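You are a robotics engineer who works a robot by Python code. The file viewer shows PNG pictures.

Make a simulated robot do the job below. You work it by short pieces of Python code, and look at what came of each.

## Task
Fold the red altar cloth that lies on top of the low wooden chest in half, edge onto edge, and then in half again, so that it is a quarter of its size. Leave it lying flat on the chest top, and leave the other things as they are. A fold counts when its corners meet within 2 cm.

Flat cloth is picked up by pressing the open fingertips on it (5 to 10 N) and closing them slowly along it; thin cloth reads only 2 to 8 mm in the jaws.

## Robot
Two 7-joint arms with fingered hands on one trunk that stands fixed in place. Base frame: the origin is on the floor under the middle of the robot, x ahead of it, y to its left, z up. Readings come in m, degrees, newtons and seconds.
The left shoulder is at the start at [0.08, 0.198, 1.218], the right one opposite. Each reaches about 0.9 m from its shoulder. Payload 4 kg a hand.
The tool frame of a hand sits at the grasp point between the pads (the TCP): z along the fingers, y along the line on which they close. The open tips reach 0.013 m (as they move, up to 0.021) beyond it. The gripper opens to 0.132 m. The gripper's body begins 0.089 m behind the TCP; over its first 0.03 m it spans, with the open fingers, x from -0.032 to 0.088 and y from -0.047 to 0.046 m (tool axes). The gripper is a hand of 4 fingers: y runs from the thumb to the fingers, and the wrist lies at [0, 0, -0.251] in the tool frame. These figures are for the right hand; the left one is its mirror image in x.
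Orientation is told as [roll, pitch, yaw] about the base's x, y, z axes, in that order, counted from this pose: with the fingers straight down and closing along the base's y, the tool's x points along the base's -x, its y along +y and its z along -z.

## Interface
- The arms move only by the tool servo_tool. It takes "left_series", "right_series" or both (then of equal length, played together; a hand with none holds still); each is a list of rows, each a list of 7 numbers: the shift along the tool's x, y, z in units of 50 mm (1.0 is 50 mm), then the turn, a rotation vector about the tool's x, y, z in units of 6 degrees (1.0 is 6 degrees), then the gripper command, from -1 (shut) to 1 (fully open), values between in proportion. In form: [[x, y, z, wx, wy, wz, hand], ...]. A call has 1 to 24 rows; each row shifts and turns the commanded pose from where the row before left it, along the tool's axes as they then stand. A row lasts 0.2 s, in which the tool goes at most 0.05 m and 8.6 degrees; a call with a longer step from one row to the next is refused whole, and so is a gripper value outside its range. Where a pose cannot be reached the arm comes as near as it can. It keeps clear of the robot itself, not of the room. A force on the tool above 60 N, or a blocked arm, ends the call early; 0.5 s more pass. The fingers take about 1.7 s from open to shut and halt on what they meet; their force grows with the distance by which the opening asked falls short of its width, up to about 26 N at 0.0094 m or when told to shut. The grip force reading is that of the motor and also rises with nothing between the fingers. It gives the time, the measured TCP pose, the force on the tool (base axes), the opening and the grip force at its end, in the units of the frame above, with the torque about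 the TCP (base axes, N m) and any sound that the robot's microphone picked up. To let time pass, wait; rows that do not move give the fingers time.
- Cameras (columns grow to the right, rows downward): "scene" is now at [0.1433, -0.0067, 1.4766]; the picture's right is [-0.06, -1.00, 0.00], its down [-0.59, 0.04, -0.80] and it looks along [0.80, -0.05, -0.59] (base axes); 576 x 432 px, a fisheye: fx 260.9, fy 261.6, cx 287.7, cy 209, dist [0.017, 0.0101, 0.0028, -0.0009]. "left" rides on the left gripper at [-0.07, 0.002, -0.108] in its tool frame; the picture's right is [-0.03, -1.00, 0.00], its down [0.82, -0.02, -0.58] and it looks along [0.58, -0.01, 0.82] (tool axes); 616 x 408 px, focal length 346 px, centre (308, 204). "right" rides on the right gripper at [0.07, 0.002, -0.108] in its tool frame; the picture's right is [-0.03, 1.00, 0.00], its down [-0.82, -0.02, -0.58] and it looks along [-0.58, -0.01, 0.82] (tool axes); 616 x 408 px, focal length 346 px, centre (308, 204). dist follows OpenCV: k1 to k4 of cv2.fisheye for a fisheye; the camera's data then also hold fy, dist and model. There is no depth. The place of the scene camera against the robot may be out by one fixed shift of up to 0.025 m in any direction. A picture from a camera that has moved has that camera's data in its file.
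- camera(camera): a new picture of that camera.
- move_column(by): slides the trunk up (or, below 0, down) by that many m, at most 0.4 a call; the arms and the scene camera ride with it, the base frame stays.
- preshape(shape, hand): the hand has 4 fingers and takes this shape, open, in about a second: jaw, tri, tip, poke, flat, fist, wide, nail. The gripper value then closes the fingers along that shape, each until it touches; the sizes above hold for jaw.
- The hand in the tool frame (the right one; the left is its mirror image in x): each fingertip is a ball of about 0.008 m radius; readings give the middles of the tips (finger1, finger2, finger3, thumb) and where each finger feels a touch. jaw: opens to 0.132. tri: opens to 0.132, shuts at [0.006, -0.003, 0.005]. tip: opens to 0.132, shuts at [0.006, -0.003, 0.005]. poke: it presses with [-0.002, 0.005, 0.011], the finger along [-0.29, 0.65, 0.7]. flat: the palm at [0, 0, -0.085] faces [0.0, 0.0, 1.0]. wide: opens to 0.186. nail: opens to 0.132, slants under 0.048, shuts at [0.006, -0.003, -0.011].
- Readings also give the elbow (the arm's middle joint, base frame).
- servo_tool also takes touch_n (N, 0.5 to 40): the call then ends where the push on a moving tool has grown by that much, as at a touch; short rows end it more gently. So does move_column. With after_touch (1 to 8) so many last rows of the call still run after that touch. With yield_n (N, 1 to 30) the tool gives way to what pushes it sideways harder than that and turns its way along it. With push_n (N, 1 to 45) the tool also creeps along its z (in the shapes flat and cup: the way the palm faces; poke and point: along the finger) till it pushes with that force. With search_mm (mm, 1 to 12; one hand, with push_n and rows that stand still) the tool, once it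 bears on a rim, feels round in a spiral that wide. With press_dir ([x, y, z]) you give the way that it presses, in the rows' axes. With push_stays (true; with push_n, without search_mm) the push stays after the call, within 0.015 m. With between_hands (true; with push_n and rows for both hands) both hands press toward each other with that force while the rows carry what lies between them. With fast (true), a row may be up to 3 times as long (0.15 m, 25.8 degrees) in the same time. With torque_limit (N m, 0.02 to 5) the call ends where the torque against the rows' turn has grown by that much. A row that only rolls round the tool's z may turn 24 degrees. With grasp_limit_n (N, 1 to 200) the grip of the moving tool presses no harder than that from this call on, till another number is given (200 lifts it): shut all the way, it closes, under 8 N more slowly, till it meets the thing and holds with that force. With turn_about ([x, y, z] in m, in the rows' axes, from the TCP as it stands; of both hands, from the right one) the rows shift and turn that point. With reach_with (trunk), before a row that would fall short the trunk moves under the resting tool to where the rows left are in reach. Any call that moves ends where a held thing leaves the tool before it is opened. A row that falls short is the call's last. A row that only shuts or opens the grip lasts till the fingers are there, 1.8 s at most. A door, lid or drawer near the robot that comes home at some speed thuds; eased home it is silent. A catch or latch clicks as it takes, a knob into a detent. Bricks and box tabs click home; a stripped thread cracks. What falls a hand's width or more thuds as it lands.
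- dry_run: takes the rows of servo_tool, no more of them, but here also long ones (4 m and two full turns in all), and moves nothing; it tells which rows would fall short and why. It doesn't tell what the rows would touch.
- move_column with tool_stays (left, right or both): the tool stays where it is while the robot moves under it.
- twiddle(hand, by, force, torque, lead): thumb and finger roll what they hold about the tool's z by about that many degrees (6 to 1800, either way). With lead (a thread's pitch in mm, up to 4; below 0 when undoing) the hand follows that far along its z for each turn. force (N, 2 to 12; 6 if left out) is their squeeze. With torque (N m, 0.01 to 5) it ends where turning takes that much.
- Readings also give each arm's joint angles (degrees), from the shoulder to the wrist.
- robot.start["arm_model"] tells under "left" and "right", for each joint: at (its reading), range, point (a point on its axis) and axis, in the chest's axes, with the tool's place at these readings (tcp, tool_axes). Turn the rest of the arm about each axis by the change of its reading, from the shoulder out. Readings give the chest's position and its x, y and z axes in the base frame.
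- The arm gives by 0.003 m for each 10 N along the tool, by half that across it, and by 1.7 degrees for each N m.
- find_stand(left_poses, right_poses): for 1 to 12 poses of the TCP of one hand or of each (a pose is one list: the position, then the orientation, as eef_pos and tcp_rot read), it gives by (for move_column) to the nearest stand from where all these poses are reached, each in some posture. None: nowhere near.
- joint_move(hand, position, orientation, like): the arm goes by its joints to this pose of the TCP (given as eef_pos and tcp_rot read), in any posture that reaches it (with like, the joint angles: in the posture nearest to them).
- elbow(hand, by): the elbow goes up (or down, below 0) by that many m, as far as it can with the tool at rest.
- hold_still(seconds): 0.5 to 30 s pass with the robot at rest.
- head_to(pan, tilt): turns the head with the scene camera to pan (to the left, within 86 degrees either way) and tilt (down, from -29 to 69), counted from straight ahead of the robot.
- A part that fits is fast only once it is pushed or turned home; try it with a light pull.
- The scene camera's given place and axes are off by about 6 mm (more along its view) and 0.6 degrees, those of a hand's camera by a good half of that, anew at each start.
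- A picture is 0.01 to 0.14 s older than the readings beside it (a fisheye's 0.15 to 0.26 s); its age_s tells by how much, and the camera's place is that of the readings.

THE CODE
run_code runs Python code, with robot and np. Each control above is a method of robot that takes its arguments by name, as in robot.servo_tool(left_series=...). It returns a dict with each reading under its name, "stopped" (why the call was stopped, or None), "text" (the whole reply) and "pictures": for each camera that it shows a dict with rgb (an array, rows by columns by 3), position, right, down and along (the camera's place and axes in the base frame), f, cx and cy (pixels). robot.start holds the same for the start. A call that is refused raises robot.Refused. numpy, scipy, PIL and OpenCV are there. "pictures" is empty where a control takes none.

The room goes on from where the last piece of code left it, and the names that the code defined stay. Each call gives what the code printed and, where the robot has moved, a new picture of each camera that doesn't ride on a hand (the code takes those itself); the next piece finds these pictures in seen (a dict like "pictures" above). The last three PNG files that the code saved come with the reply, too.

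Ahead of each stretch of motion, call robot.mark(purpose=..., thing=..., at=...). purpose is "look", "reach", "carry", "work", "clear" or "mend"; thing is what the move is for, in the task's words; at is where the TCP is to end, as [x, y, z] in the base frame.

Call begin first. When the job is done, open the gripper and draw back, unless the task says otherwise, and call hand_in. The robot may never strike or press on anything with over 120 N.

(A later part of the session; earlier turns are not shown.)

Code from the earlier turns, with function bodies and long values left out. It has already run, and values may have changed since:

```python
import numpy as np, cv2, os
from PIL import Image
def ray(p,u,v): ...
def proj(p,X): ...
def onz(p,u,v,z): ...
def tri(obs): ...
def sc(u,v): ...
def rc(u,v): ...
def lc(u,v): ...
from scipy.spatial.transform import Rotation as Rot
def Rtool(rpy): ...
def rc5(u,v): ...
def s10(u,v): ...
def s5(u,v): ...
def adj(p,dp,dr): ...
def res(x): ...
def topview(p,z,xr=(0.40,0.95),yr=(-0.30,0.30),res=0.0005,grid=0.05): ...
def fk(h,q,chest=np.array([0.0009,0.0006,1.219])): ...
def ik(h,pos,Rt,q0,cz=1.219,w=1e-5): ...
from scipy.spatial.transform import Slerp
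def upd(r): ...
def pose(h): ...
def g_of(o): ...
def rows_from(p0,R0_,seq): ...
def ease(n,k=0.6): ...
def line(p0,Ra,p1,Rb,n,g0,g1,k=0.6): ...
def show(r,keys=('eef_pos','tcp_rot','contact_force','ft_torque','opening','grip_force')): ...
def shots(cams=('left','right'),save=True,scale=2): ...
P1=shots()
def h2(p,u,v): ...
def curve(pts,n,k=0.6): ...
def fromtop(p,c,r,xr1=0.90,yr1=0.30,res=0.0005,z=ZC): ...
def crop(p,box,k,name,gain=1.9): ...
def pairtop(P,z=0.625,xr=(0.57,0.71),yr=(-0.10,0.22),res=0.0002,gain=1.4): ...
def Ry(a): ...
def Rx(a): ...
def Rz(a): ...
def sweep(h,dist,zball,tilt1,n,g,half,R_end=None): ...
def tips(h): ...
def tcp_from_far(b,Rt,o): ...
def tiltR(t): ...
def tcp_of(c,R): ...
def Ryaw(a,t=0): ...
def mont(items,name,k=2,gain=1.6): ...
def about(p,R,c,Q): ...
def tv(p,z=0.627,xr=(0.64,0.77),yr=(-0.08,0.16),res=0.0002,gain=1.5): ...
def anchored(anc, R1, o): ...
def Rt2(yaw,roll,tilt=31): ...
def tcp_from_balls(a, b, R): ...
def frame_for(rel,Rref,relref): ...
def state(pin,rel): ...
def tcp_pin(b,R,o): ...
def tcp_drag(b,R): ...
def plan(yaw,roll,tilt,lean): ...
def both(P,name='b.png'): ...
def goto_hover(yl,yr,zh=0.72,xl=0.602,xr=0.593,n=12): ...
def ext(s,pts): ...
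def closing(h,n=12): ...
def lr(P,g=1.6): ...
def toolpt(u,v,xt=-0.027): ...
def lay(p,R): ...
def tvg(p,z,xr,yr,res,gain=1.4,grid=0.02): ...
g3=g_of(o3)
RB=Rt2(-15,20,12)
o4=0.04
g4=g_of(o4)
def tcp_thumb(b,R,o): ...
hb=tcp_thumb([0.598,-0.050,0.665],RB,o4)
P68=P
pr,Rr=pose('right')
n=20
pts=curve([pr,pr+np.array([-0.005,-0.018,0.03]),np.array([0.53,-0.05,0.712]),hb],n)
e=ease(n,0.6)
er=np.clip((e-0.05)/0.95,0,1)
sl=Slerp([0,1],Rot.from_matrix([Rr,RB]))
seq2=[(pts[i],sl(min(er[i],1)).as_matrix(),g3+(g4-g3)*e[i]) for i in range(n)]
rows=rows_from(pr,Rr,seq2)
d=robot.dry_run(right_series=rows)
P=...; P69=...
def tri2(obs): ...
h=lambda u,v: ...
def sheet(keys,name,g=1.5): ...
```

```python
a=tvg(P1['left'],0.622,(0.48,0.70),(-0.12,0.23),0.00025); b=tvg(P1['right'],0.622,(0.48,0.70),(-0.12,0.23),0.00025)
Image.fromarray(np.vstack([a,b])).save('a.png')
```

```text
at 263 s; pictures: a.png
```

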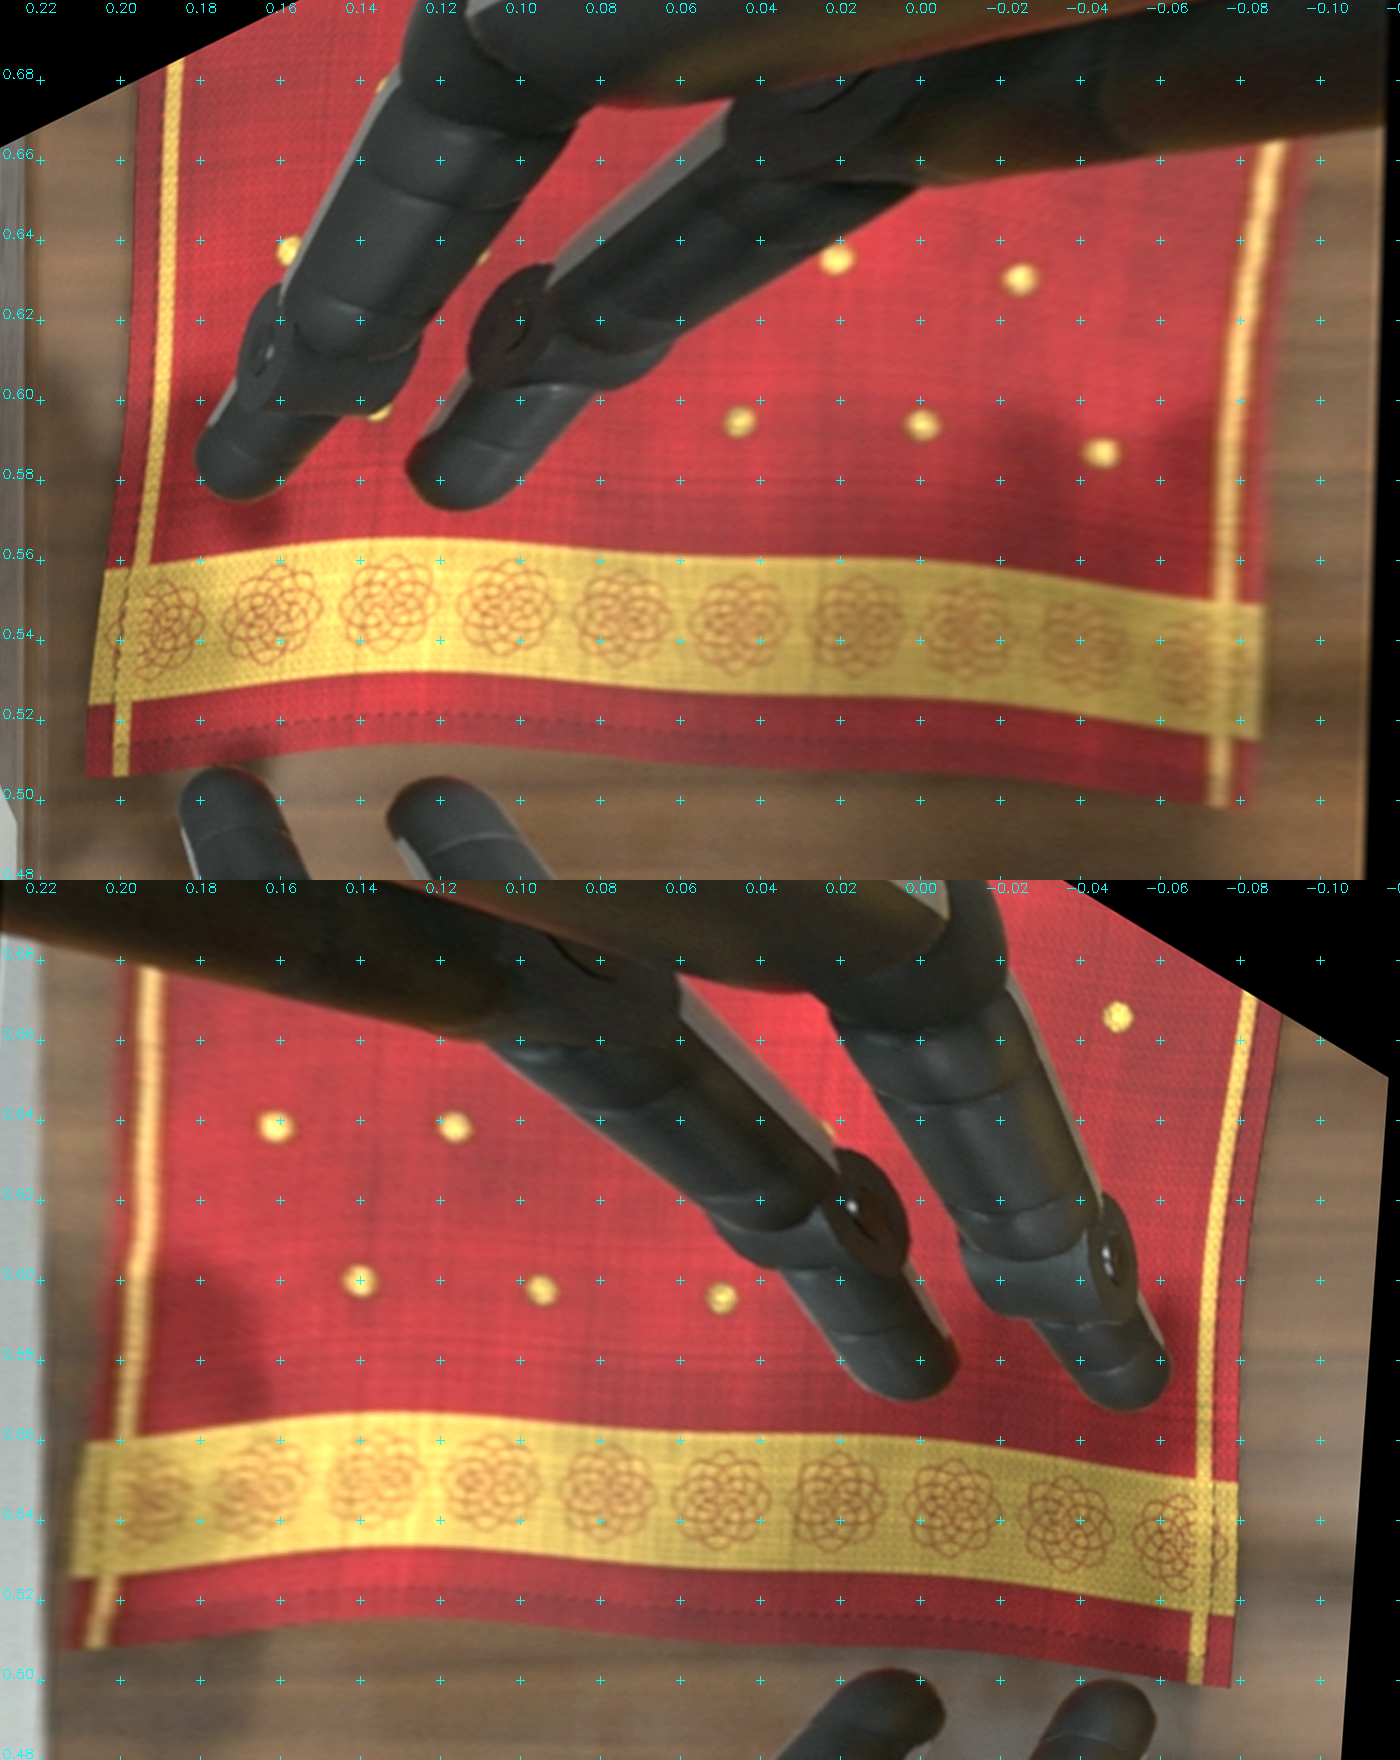

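```python
pl,Rl=pose('left')
up=Rl@np.array([0,-1,0]); print(up.round(2))
p1=pl+up*0.014+np.array([-0.002,0,0.0005])
p2=p1+np.array([-0.030,0.002,0.002])
seq=[(pl,Rl,g_of(0.012))]+line(pl,Rl,p1,Rl,3,g_of(0.012),g3,k=0.3)+line(p1,Rl,p2,Rl,4,g3,g3,k=0.3)
def tcp_outer(a,b,R): return (np.array(a)+np.array(b))/2-R@np.array([-0.018,0,0.005])
for yaw,roll in [(15,-30),(15,-35),(10,-25),(0,-30)]:
    RG=Rz(yaw)@Rx(roll)@Rtool([0,0,90])
    hg=tcp_outer([0.595,0.137,0.675],[0.530,0.118,0.675],RG)
    s2=[(p2+np.array([-0.005,0.01,0.035]),Rl,g3)]+line(p2+np.array([-0.005,0.01,0.035]),Rl,hg,RG,6,g3,g3)+[(hg+np.array([0,0,-0.045]),RG,g3)]
    print(yaw,roll,hg.round(3),robot.dry_run(left_series=rows_from(pl,Rl,seq+s2))['text'])
```

```text
[ 0.71 -0.04  0.71]
15 -30 [0.566 0.115 0.688] left hand would fall short: row 16 (row 16: joint 5 at its end (1 is at the shoulder); short by 0.016 m and 0.0 degrees; another posture of the arm reaches the last pose; with reach_with the robot looks for a place from which the rows are in reach)
left fingertips at the last pose, as now bent (base frame): [[0.555, 0.126, 0.632], [0.563, 0.095, 0.65], [0.578, 0.099, 0.649], [0.571, 0.13, 0.63]]
15 -35 [0.566 0.116 0.689] left hand would fall short: row 15, 16 (row 15: joint 5 at its end (1 is at the shoulder); short by 0.011 m and 5.0 degrees; another posture of the arm reaches the last pose; with reach_with the robot looks for a place from which the rows are in reach)
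left fingertips at the last pose, as now bent (base frame): [[0.555, 0.126, 0.631], [0.562, 0.097, 0.652], [0.578, 0.101, 0.651], [0.571, 0.13, 0.63]]
10 -25 [0.565 0.114 0.687] every row is in reach
left fingertips at the last pose, as now bent (base frame): [[0.555, 0.126, 0.632], [0.56, 0.094, 0.647], [0.576, 0.096, 0.646], [0.571, 0.129, 0.63]]
0 -30 [0.562 0.114 0.688] every row is in reach
left fingertips at the last pose, as now bent (base frame): [[0.555, 0.127, 0.632], [0.555, 0.096, 0.65], [0.571, 0.096, 0.649], [0.571, 0.128, 0.63]]
at 263 s; pictures: scene
```

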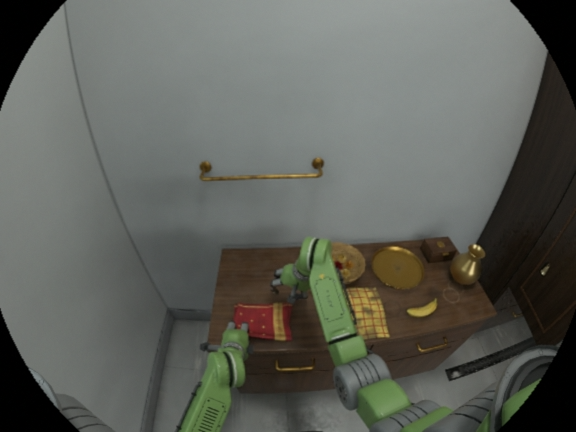

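```python
robot.mark(purpose='clear',thing='red altar cloth',at=list(p2))
r=upd(robot.servo_tool(left_series=rows_from(pl,Rl,seq))); show(r)
P=shots(('left','right'),save=False); P70=P; lr(P)
print(tips('left').round(4))
```

```text
t 265.2 stopped None chest [0.0023, 0.0016, 1.1035]
left eef_pos=[0.4584, 0.1133, 0.6547] tcp_rot=[-44.9, -1.7, 88.3] contact_force=[-1.2, 0.6, 0.3] ft_torque=[-0.02, -0.03, 0.03] opening=0.0346 grip_force=0.1
right eef_pos=[0.617, -0.0318, 0.6838] tcp_rot=[20.8, -11.3, -19.0] contact_force=[0.1, -0.4, 0.3] ft_torque=[-0.01, 0.05, 0.01] opening=0.0389 grip_force=0.0
[[0.4433 0.1331 0.6336]
 [0.4441 0.096  0.6318]
 [0.4795 0.0939 0.6685]
 [0.4822 0.1309 0.6699]]
at 265 s; pictures: scene, lr.png
```

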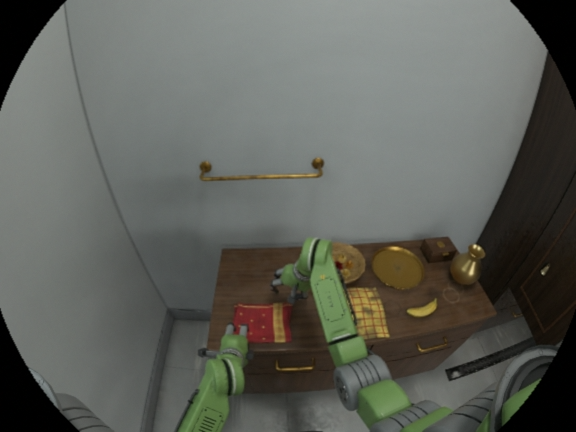

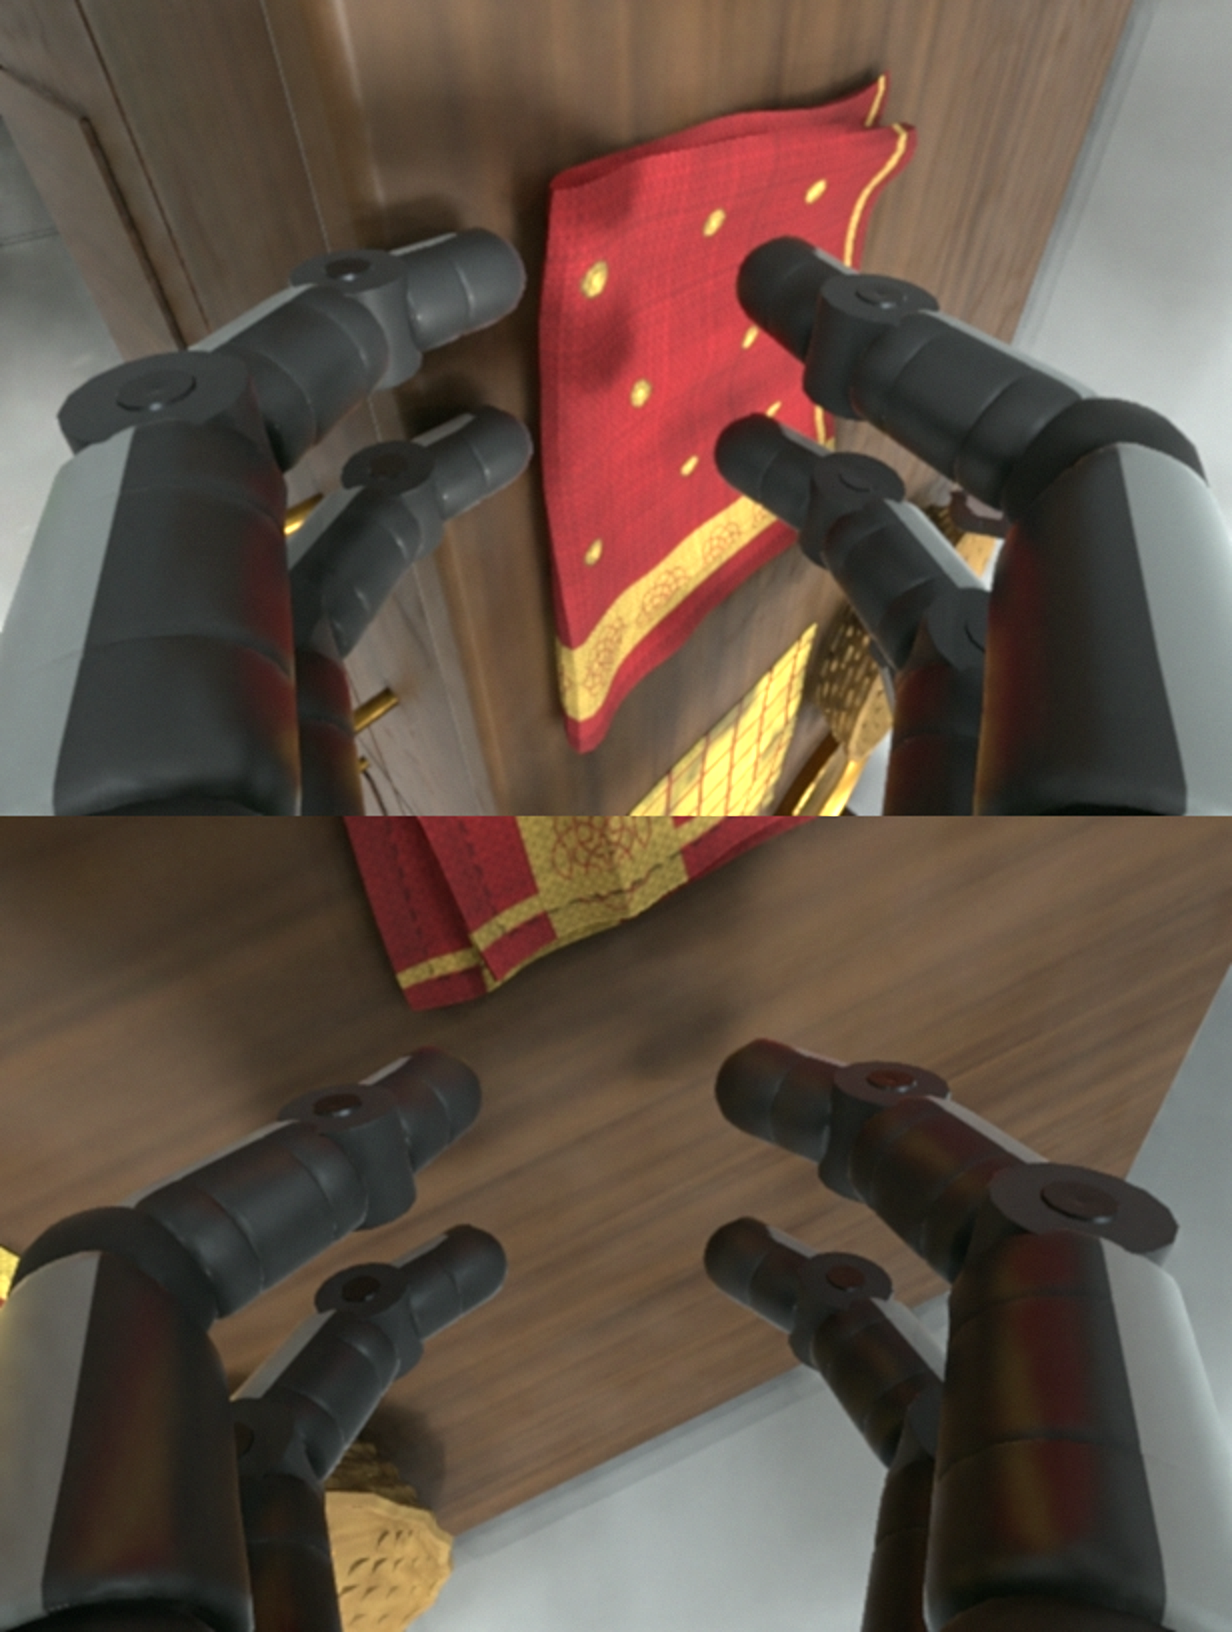

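```python
pl,Rl=pose('left')
RV2=Rtool([0,0,62]); hv=np.array([0.642,0.128,0.682]); o6=0.055; g6=g_of(o6)
n=15
pts=curve([pl,pl+np.array([-0.004,0.006,0.032]),np.array([0.54,0.135,0.712]),hv],n); e=ease(n,0.6)
er=np.clip((e-0.08)/0.92,0,1)
sl=Slerp([0,1],Rot.from_matrix([Rl,RV2]))
s2=[(pts[i],sl(min(er[i],1)).as_matrix(),g3+(g6-g3)*e[i]) for i in range(n)]
rows=rows_from(pl,Rl,s2)
d=robot.dry_run(left_series=rows); print(d['text'][:300])
if d['text'].startswith('every'):
    robot.mark(purpose='look',thing='red altar cloth',at=list(hv))
    r=upd(robot.servo_tool(left_series=rows)); show(r); print(tips('left').round(4))
    P=shots(('left','right','scene'),save=False); P71=P; lr(P)
    Image.fromarray(tvg(P['left'],0.626,(0.44,0.66),(-0.08,0.17),0.0002,gain=1.6)).save('a.png')
```

```text
every row is in reach
left fingertips at the last pose, as now bent (base frame): [[0.628, 0.157, 0.677], [0.612, 0.125, 0.676], [0.658, 0.101, 0.677], [0.675, 0.134, 0.676]]
t 268.7 stopped None chest [0.004, -0.0002, 1.1055]
left eef_pos=[0.6445, 0.1309, 0.6819] tcp_rot=[0.1, -0.1, 62.3] contact_force=[0.1, 0.1, -0.4] ft_torque=[-0.01, 0.01, -0.02] opening=0.0537 grip_force=0.0
right eef_pos=[0.6172, -0.0307, 0.6827] tcp_rot=[20.8, -11.3, -19.0] contact_force=[-0.8, 0.3, 0.6] ft_torque=[-0.01, -0.01, -0.02] opening=0.0389 grip_force=0.1
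[[0.6218 0.1633 0.6772]
 [0.6054 0.1307 0.6761]
 [0.6663 0.0983 0.6769]
 [0.6849 0.1311 0.6759]]
at 269 s; pictures: scene, lr.png, a.png
```

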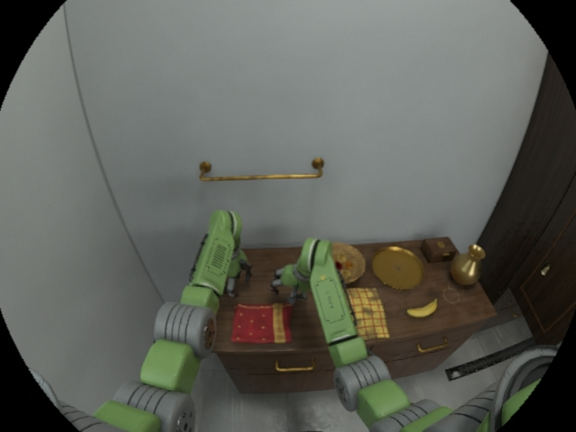

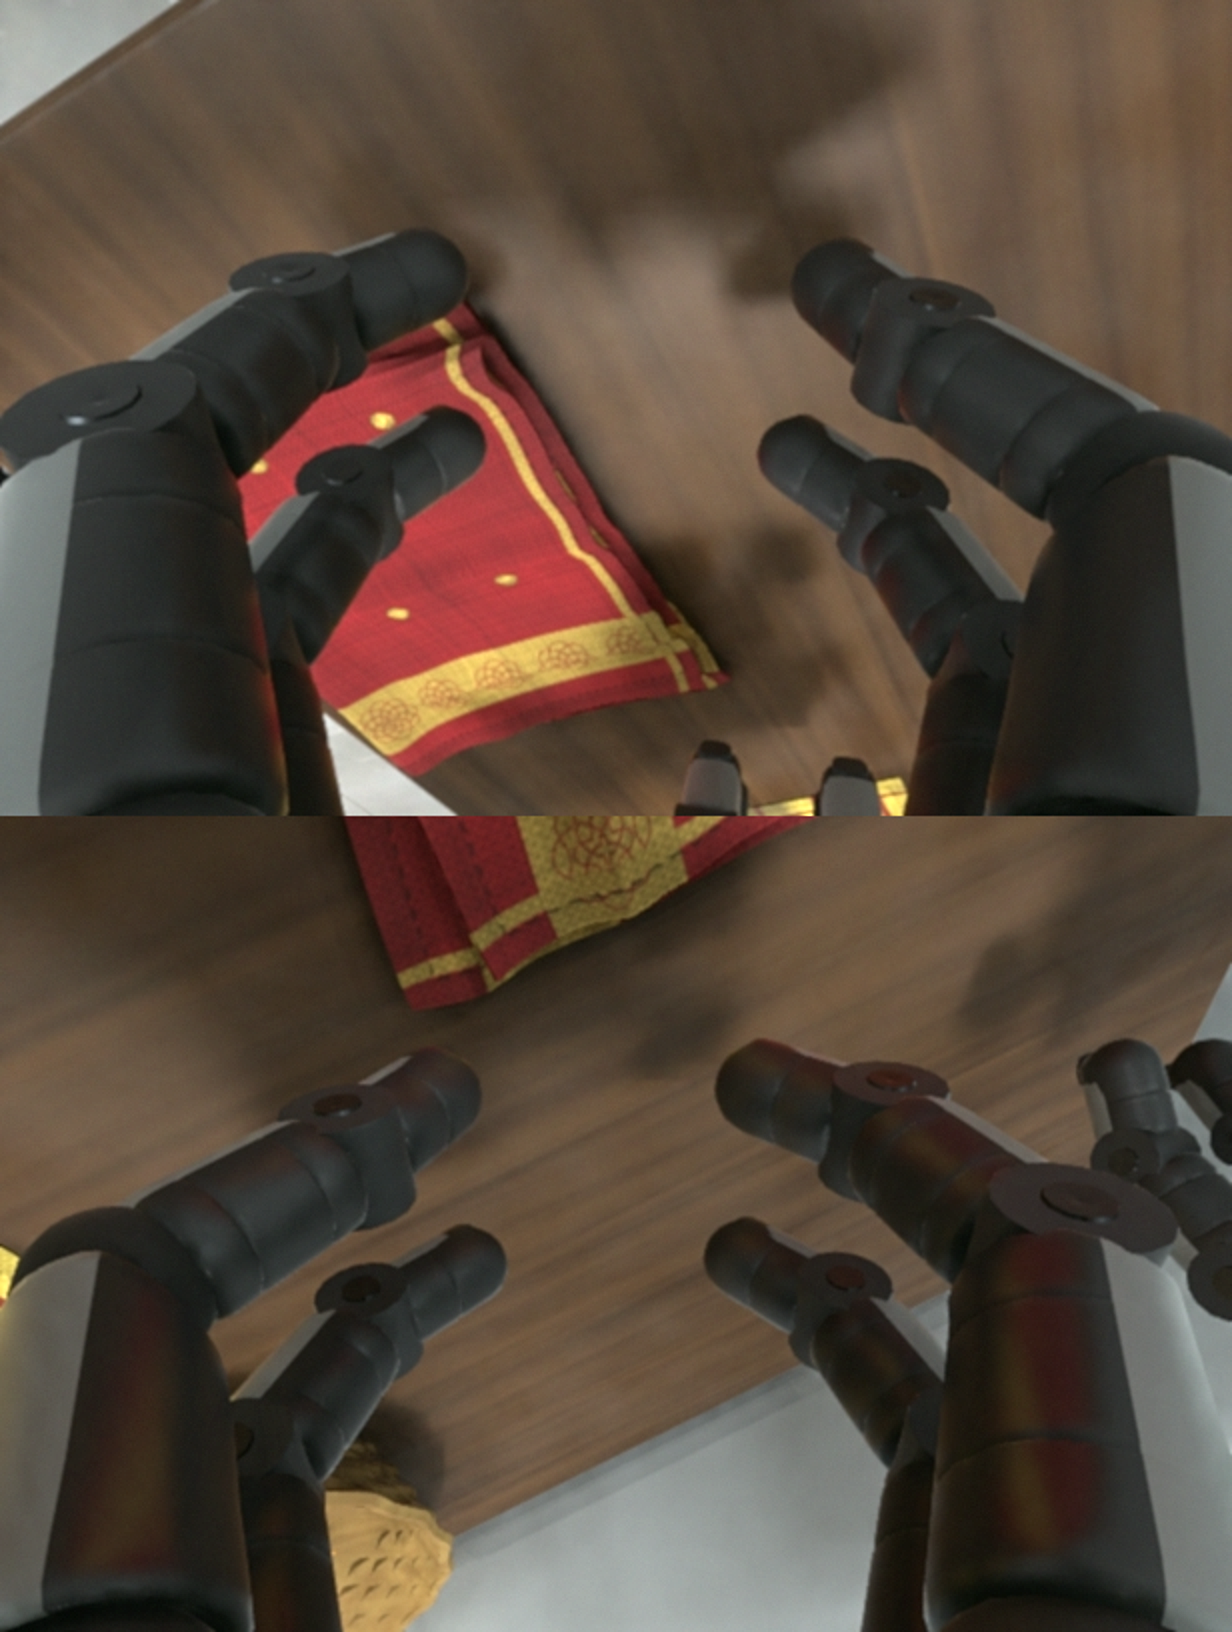

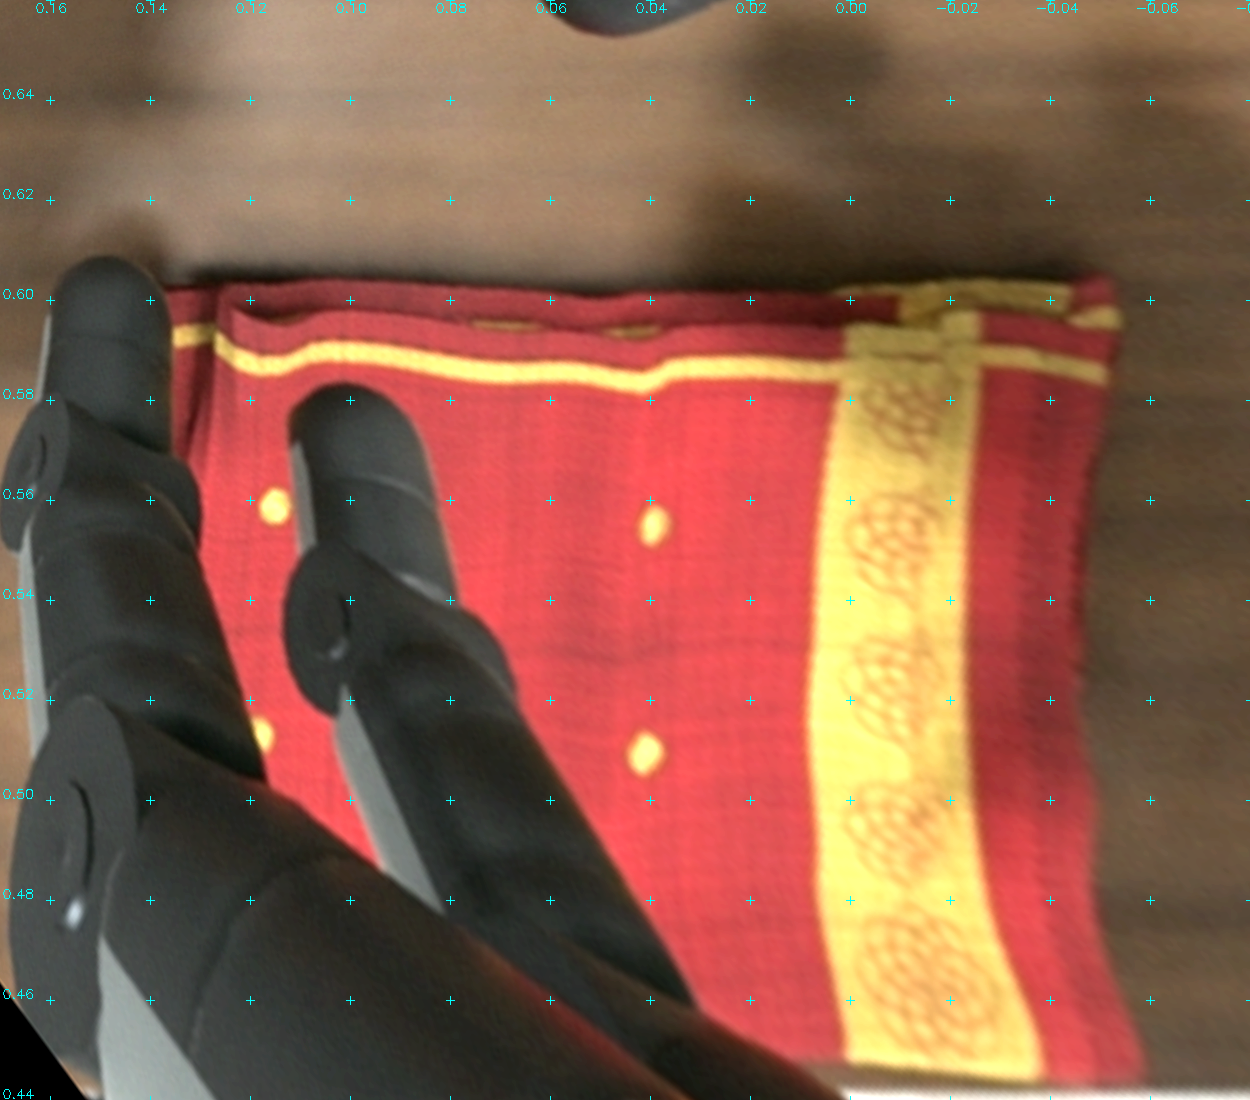

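```python
ims=[robot.camera(camera='left')['pictures']['left']['rgb'].astype(float) for _ in range(4)]
avg=dict(P71['left']); avg['rgb']=np.mean(ims,0).astype(np.uint8)
crop(avg,(290,270,380,360),14,'c.png',gain=2.2)
crop(avg,(200,130,330,300),8,'b.png',gain=1.9)
hl=lambda u,v:(u/2-0.5,v/2-0.5)
print('B',tri2([(P71['right'],*h(413,1010)),(P71['left'],*hl(729,680))]))
print('A',tri2([(P71['right'],*h(495,983)),(P71['left'],*hl(705,688))]))
print('K',tri2([(P70['left'],*hl(912,124)),(P71['left'],*hl(478,345))]))
print(P71['left']['position'])
```

```text
B (array([ 0.6021, -0.0534,  0.6234]), [0.0017, 0.0017])
A (array([ 0.5975, -0.0347,  0.6366]), [0.0018, 0.0018])
K (array([0.6046, 0.1312, 0.6391]), [0.0013, 0.0013])
[0.6749 0.1926 0.7911]
at 269 s; pictures: c.png, b.png
```

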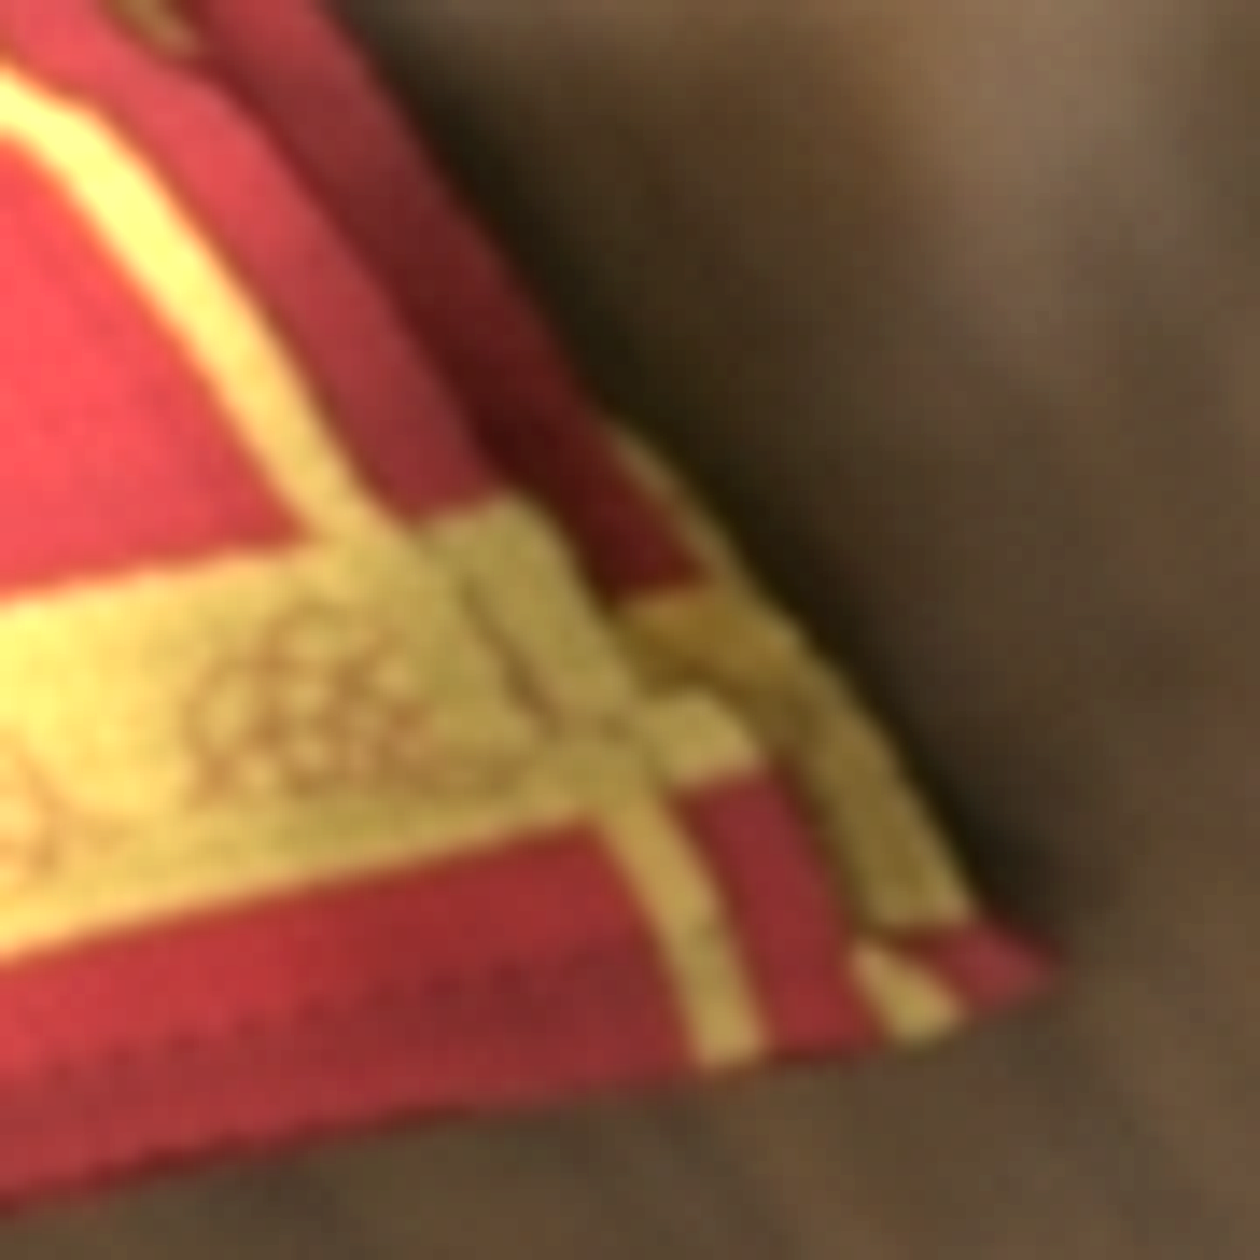

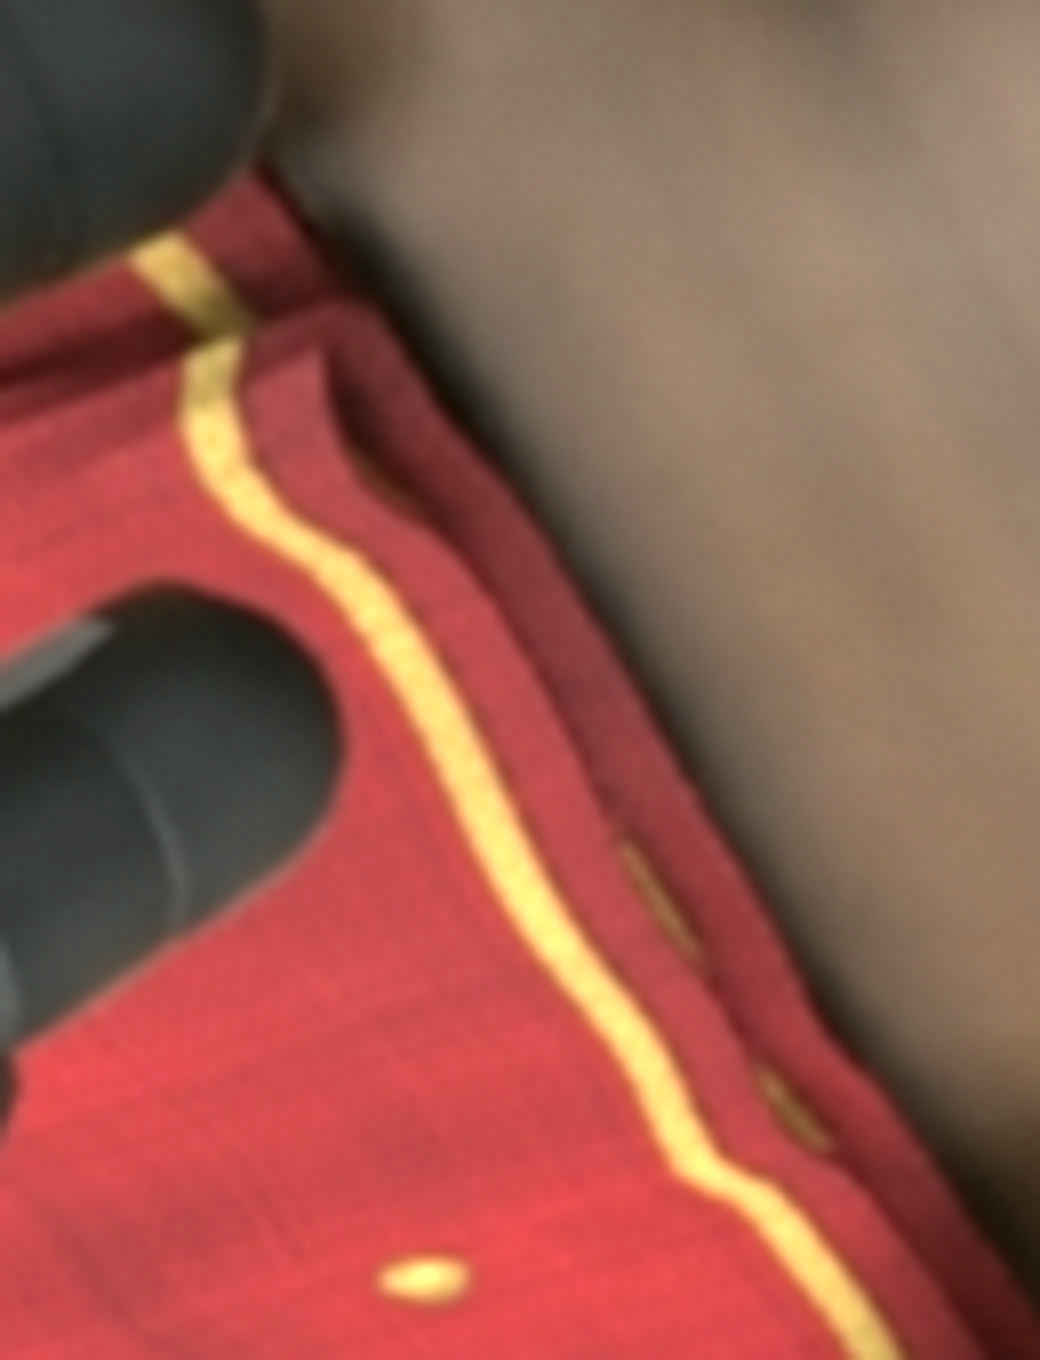

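```python
cl=lambda u,v:(290+u/14-0.5,270+v/14-0.5)
crop(P71['right'],(190,0,370,110),8,'c.png',gain=2.2)
cr=lambda u,v:(190+u/8-0.5,v/8-0.5)
for nm,a,b in [('B corner',h(413,1010),cl(1062,968)),('B band outer',h(488,995),cl(975,915)),('A corner',h(495,983),cl(875,1045)),('A band outer',h(555,938),cl(762,765)),('A ridge',h(629,918),cl(640,705)),('A band inner',h(688,878),cl(520,492))]:
    print(nm,tri2([(P71['right'],*a),(P71['left'],*b)]))
for z in (0.621,0.623,0.626,0.629): print(z,'hidden band inner',onz(P71['left'],*cl(612,420),z).round(4),'B band inner',onz(P71['left'],*cl(712,585),z).round(4))
for z in (0.622,0.626): print("K'",z,onz(P70['left'],*hl(886,72),z).round(4),'V',onz(P70['left'],*hl(553,183),z+0.004).round(4))
for u,v in [(470,303),(445,325),(400,345)]: print(onz(P71['left'],*hl(u,v),0.624).round(4))
Image.fromarray(tvg(P70['left'],0.626,(0.44,0.66),(-0.08,0.17),0.0002,gain=1.2)).save('a.png')
```

```text
B corner (array([ 0.6029, -0.0537,  0.6225]), [0.002, 0.002])
B band outer (array([ 0.6033, -0.037 ,  0.6294]), [0.0018, 0.0018])
A corner (array([ 0.5974, -0.0347,  0.637 ]), [0.0019, 0.0019])
A band outer (array([ 0.5979, -0.0189,  0.6298]), [0.002, 0.002])
A ridge (array([ 0.5973, -0.0037,  0.636 ]), [0.0017, 0.0017])
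A band inner (array([0.5969, 0.0112, 0.6331]), [0.0022, 0.0022])
0.621 hidden band inner [ 0.5995 -0.0014  0.621 ] B band inner [ 0.5988 -0.0165  0.621 ]
0.623 hidden band inner [0.6003 0.0008 0.623 ] B band inner [ 0.5997 -0.014   0.623 ]
0.626 hidden band inner [0.6017 0.0043 0.626 ] B band inner [ 0.601  -0.0103  0.626 ]
0.629 hidden band inner [0.603  0.0077 0.629 ] B band inner [ 0.6024 -0.0067  0.629 ]
K' 0.622 [0.6152 0.1439 0.622 ] V [0.4719 0.1425 0.626 ]
K' 0.626 [0.6069 0.1454 0.626 ] V [0.4687 0.1441 0.63  ]
[0.6024 0.1354 0.624 ]
[0.5926 0.1329 0.624 ]
[0.5778 0.1332 0.624 ]
at 269 s; pictures: c.png, a.png
```

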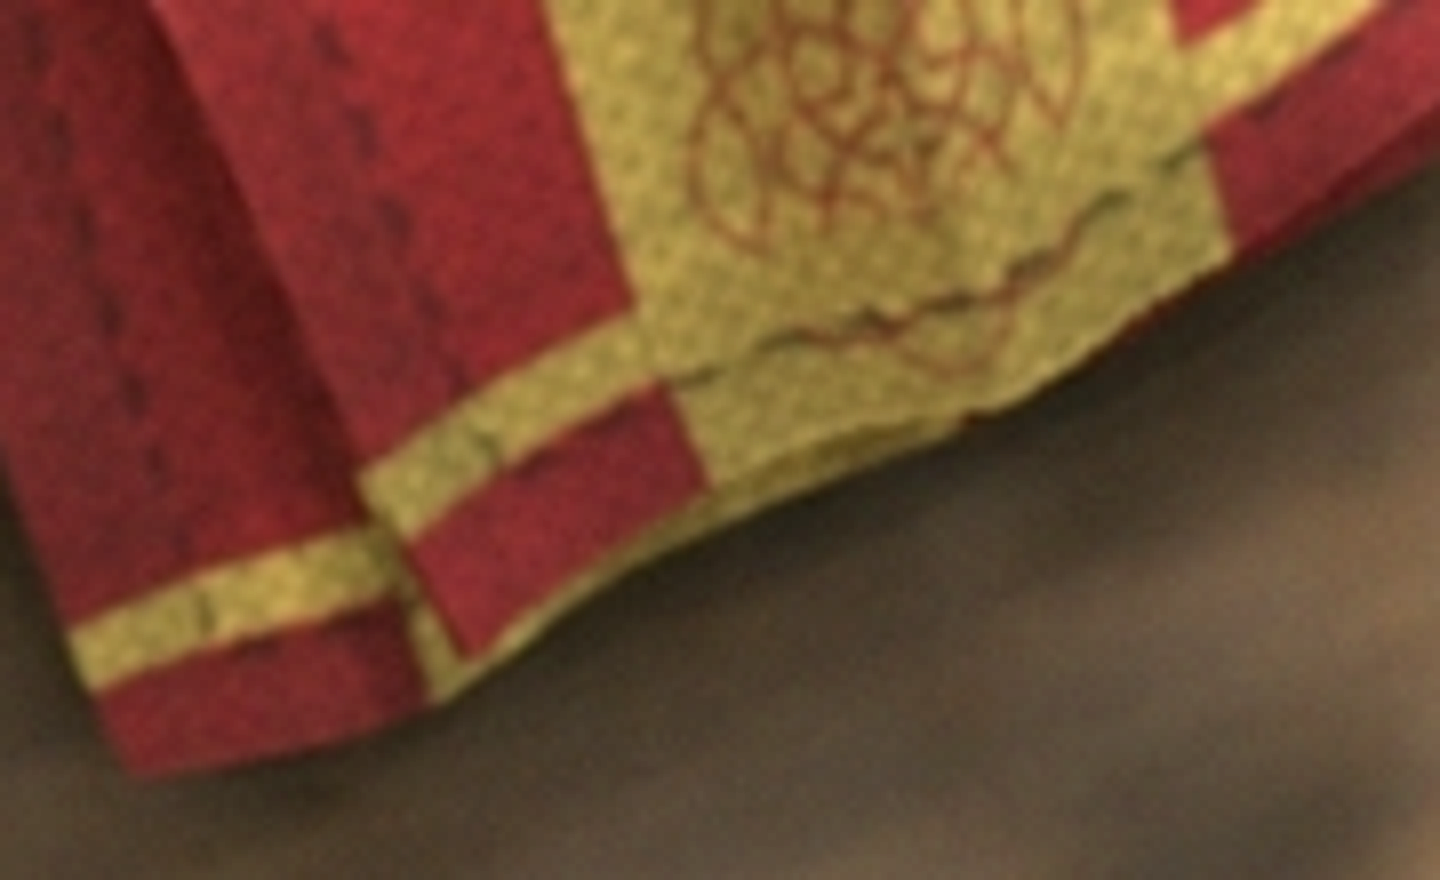

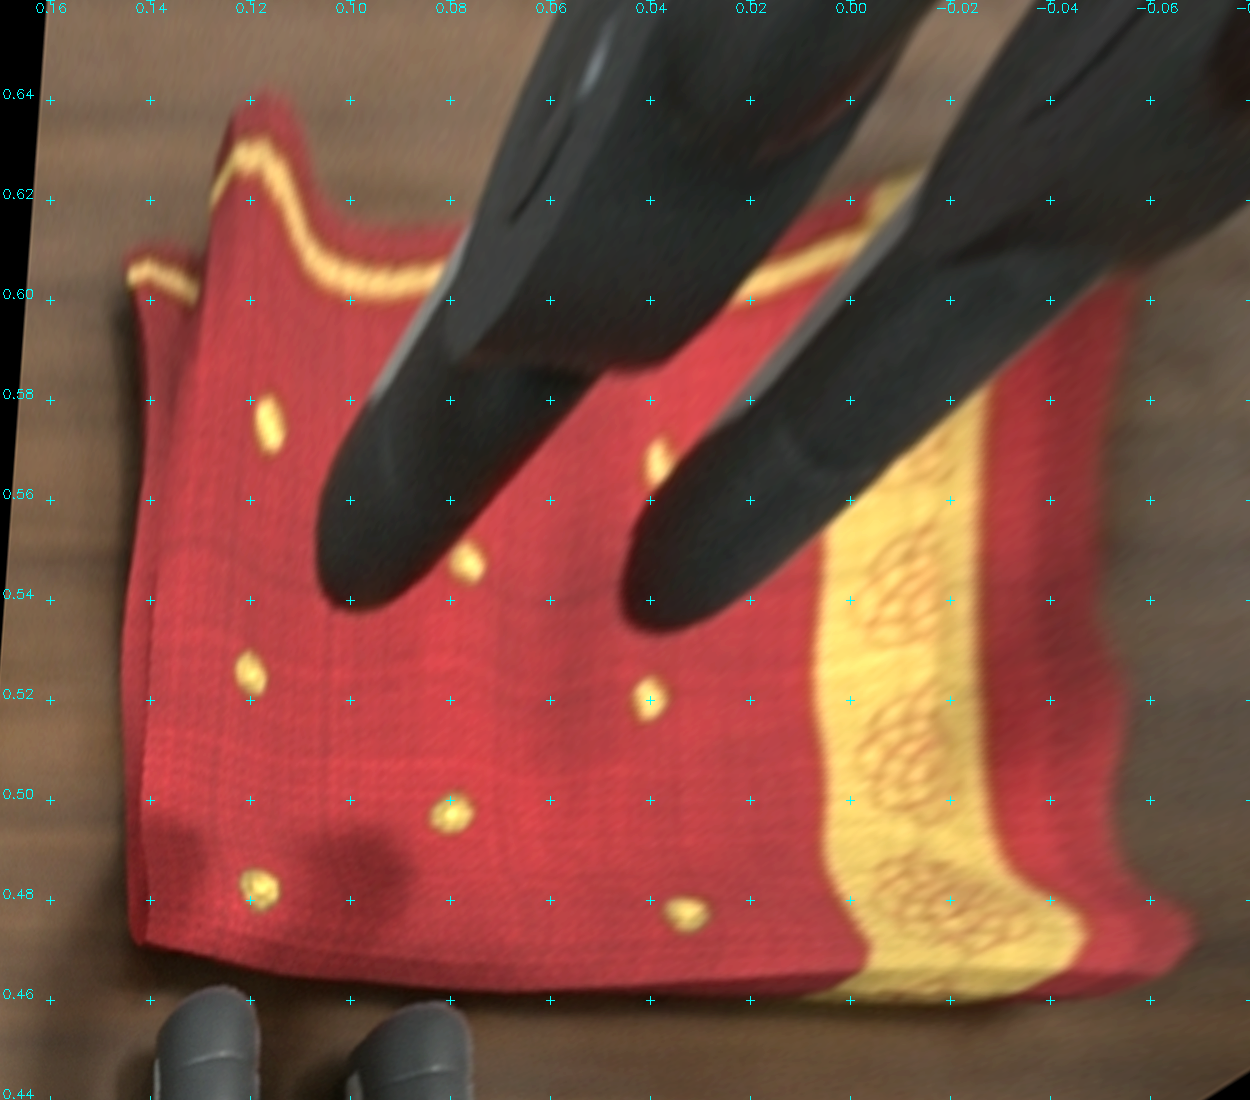

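```python
pl,Rl=pose('left'); pr,Rr=pose('right')
def inner_pose(near,far,roll=12):
    near=np.array(near,float); far=np.array(far,float)
    y=(near-far)/np.linalg.norm(near-far)                 # tool y: from thumb side (far) to the fingers (near)
    s=np.cross(y,[0,0,-1.]); s/=np.linalg.norm(s)          # tool x when upright (towards -y of the base)
    z=np.cross(s,y)
    a=np.radians(roll); x=np.cos(a)*s+np.sin(a)*z; z=np.cross(x,y)
    R=np.array([x,y,z]).T
    return (near+far)/2-R@np.array([0.018,0,0.005]),R,np.linalg.norm(near-far)-0.016
hg,RG,oG=inner_pose([0.515,0.112,0.6635],[0.596,0.139,0.660])
print(hg,oG,RG.round(2))
RH=Rt2(-8,18,22); hh=tcp_thumb([0.478,-0.016,0.672],RH,o4); print(hh)
n=10
sL=line(pl,Rl,hg,RG,n,g6,g_of(oG))
pts=curve([pr,(pr+hh)/2+np.array([0,-0.004,0.008]),hh],n); e=ease(n,0.6); sl=Slerp([0,1],Rot.from_matrix([Rr,RH]))
sR=[(pts[i],sl(min(e[i],1)).as_matrix(),g4) for i in range(n)]
rl=rows_from(pl,Rl,sL); rr=rows_from(pr,Rr,sR)
dl=rows_from(pl,Rl,sL+[(hg-np.array([0,0,0.032]),RG,0)]); dr=rows_from(pr,Rr,sR+[(hh-np.array([0,0,0.04]),RH,0)])
d=robot.dry_run(left_series=dl,right_series=dr); print(d['text'])
if d['text'].startswith('every'):
    robot.mark(purpose='mend',thing='red altar cloth',at=list(hg-np.array([0,0,0.03])))
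    r=upd(robot.servo_tool(left_series=rl,right_series=rr)); show(r); print(tips('left').round(4)); print(tips('right').round(4))
    P=shots(('left','right','scene'),save=False); P72=P; lr(P)
    a=tvg(P['left'],0.626,(0.44,0.64),(-0.08,0.17),0.00025,gain=1.5); b=tvg(P['right'],0.632,(0.44,0.64),(-0.08,0.17),0.00025,gain=1.5)
    Image.fromarray(np.vstack([a,b])).save('a.png')
```

```text
[0.5506 0.1413 0.6704] 0.06945320356780074 [[ 0.3  -0.95 -0.1 ]
 [-0.93 -0.32  0.18]
 [-0.21  0.04 -0.98]]
[0.4959 0.0048 0.6915]
every row is in reach
left fingertips at the last pose, as now bent (base frame): [[0.51, 0.146, 0.639], [0.521, 0.113, 0.63], [0.587, 0.134, 0.629], [0.576, 0.169, 0.635]]
right fingertips at the last pose, as now bent (base frame): [[0.487, 0.036, 0.65], [0.52, 0.027, 0.662], [0.512, -0.024, 0.646], [0.48, -0.016, 0.633]]
t 271.1 stopped None chest [0.0021, -0.0001, 1.1054]
left eef_pos=[0.5484, 0.1393, 0.6718] tcp_rot=[2.3, -11.9, 108.0] contact_force=[0.3, 0.1, -0.7] ft_torque=[-0.01, 0.01, 0.02] opening=0.0689 grip_force=0.0
right eef_pos=[0.496, 0.0067, 0.6905] tcp_rot=[19.2, -20.7, -15.1] contact_force=[0.3, -0.8, 0.1] ft_torque=[0.0, -0.03, 0.0] opening=0.0389 grip_force=0.1
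[[0.5025 0.1434 0.6725]
 [0.5135 0.1103 0.6643]
 [0.5929 0.1375 0.661 ]
 [0.5813 0.1709 0.6692]]
[[ 0.486   0.0379  0.6881]
 [ 0.5183  0.0292  0.7014]
 [ 0.511  -0.0228  0.6841]
 [ 0.4776 -0.0145  0.6711]]
at 271 s; pictures: scene, lr.png, a.png
```

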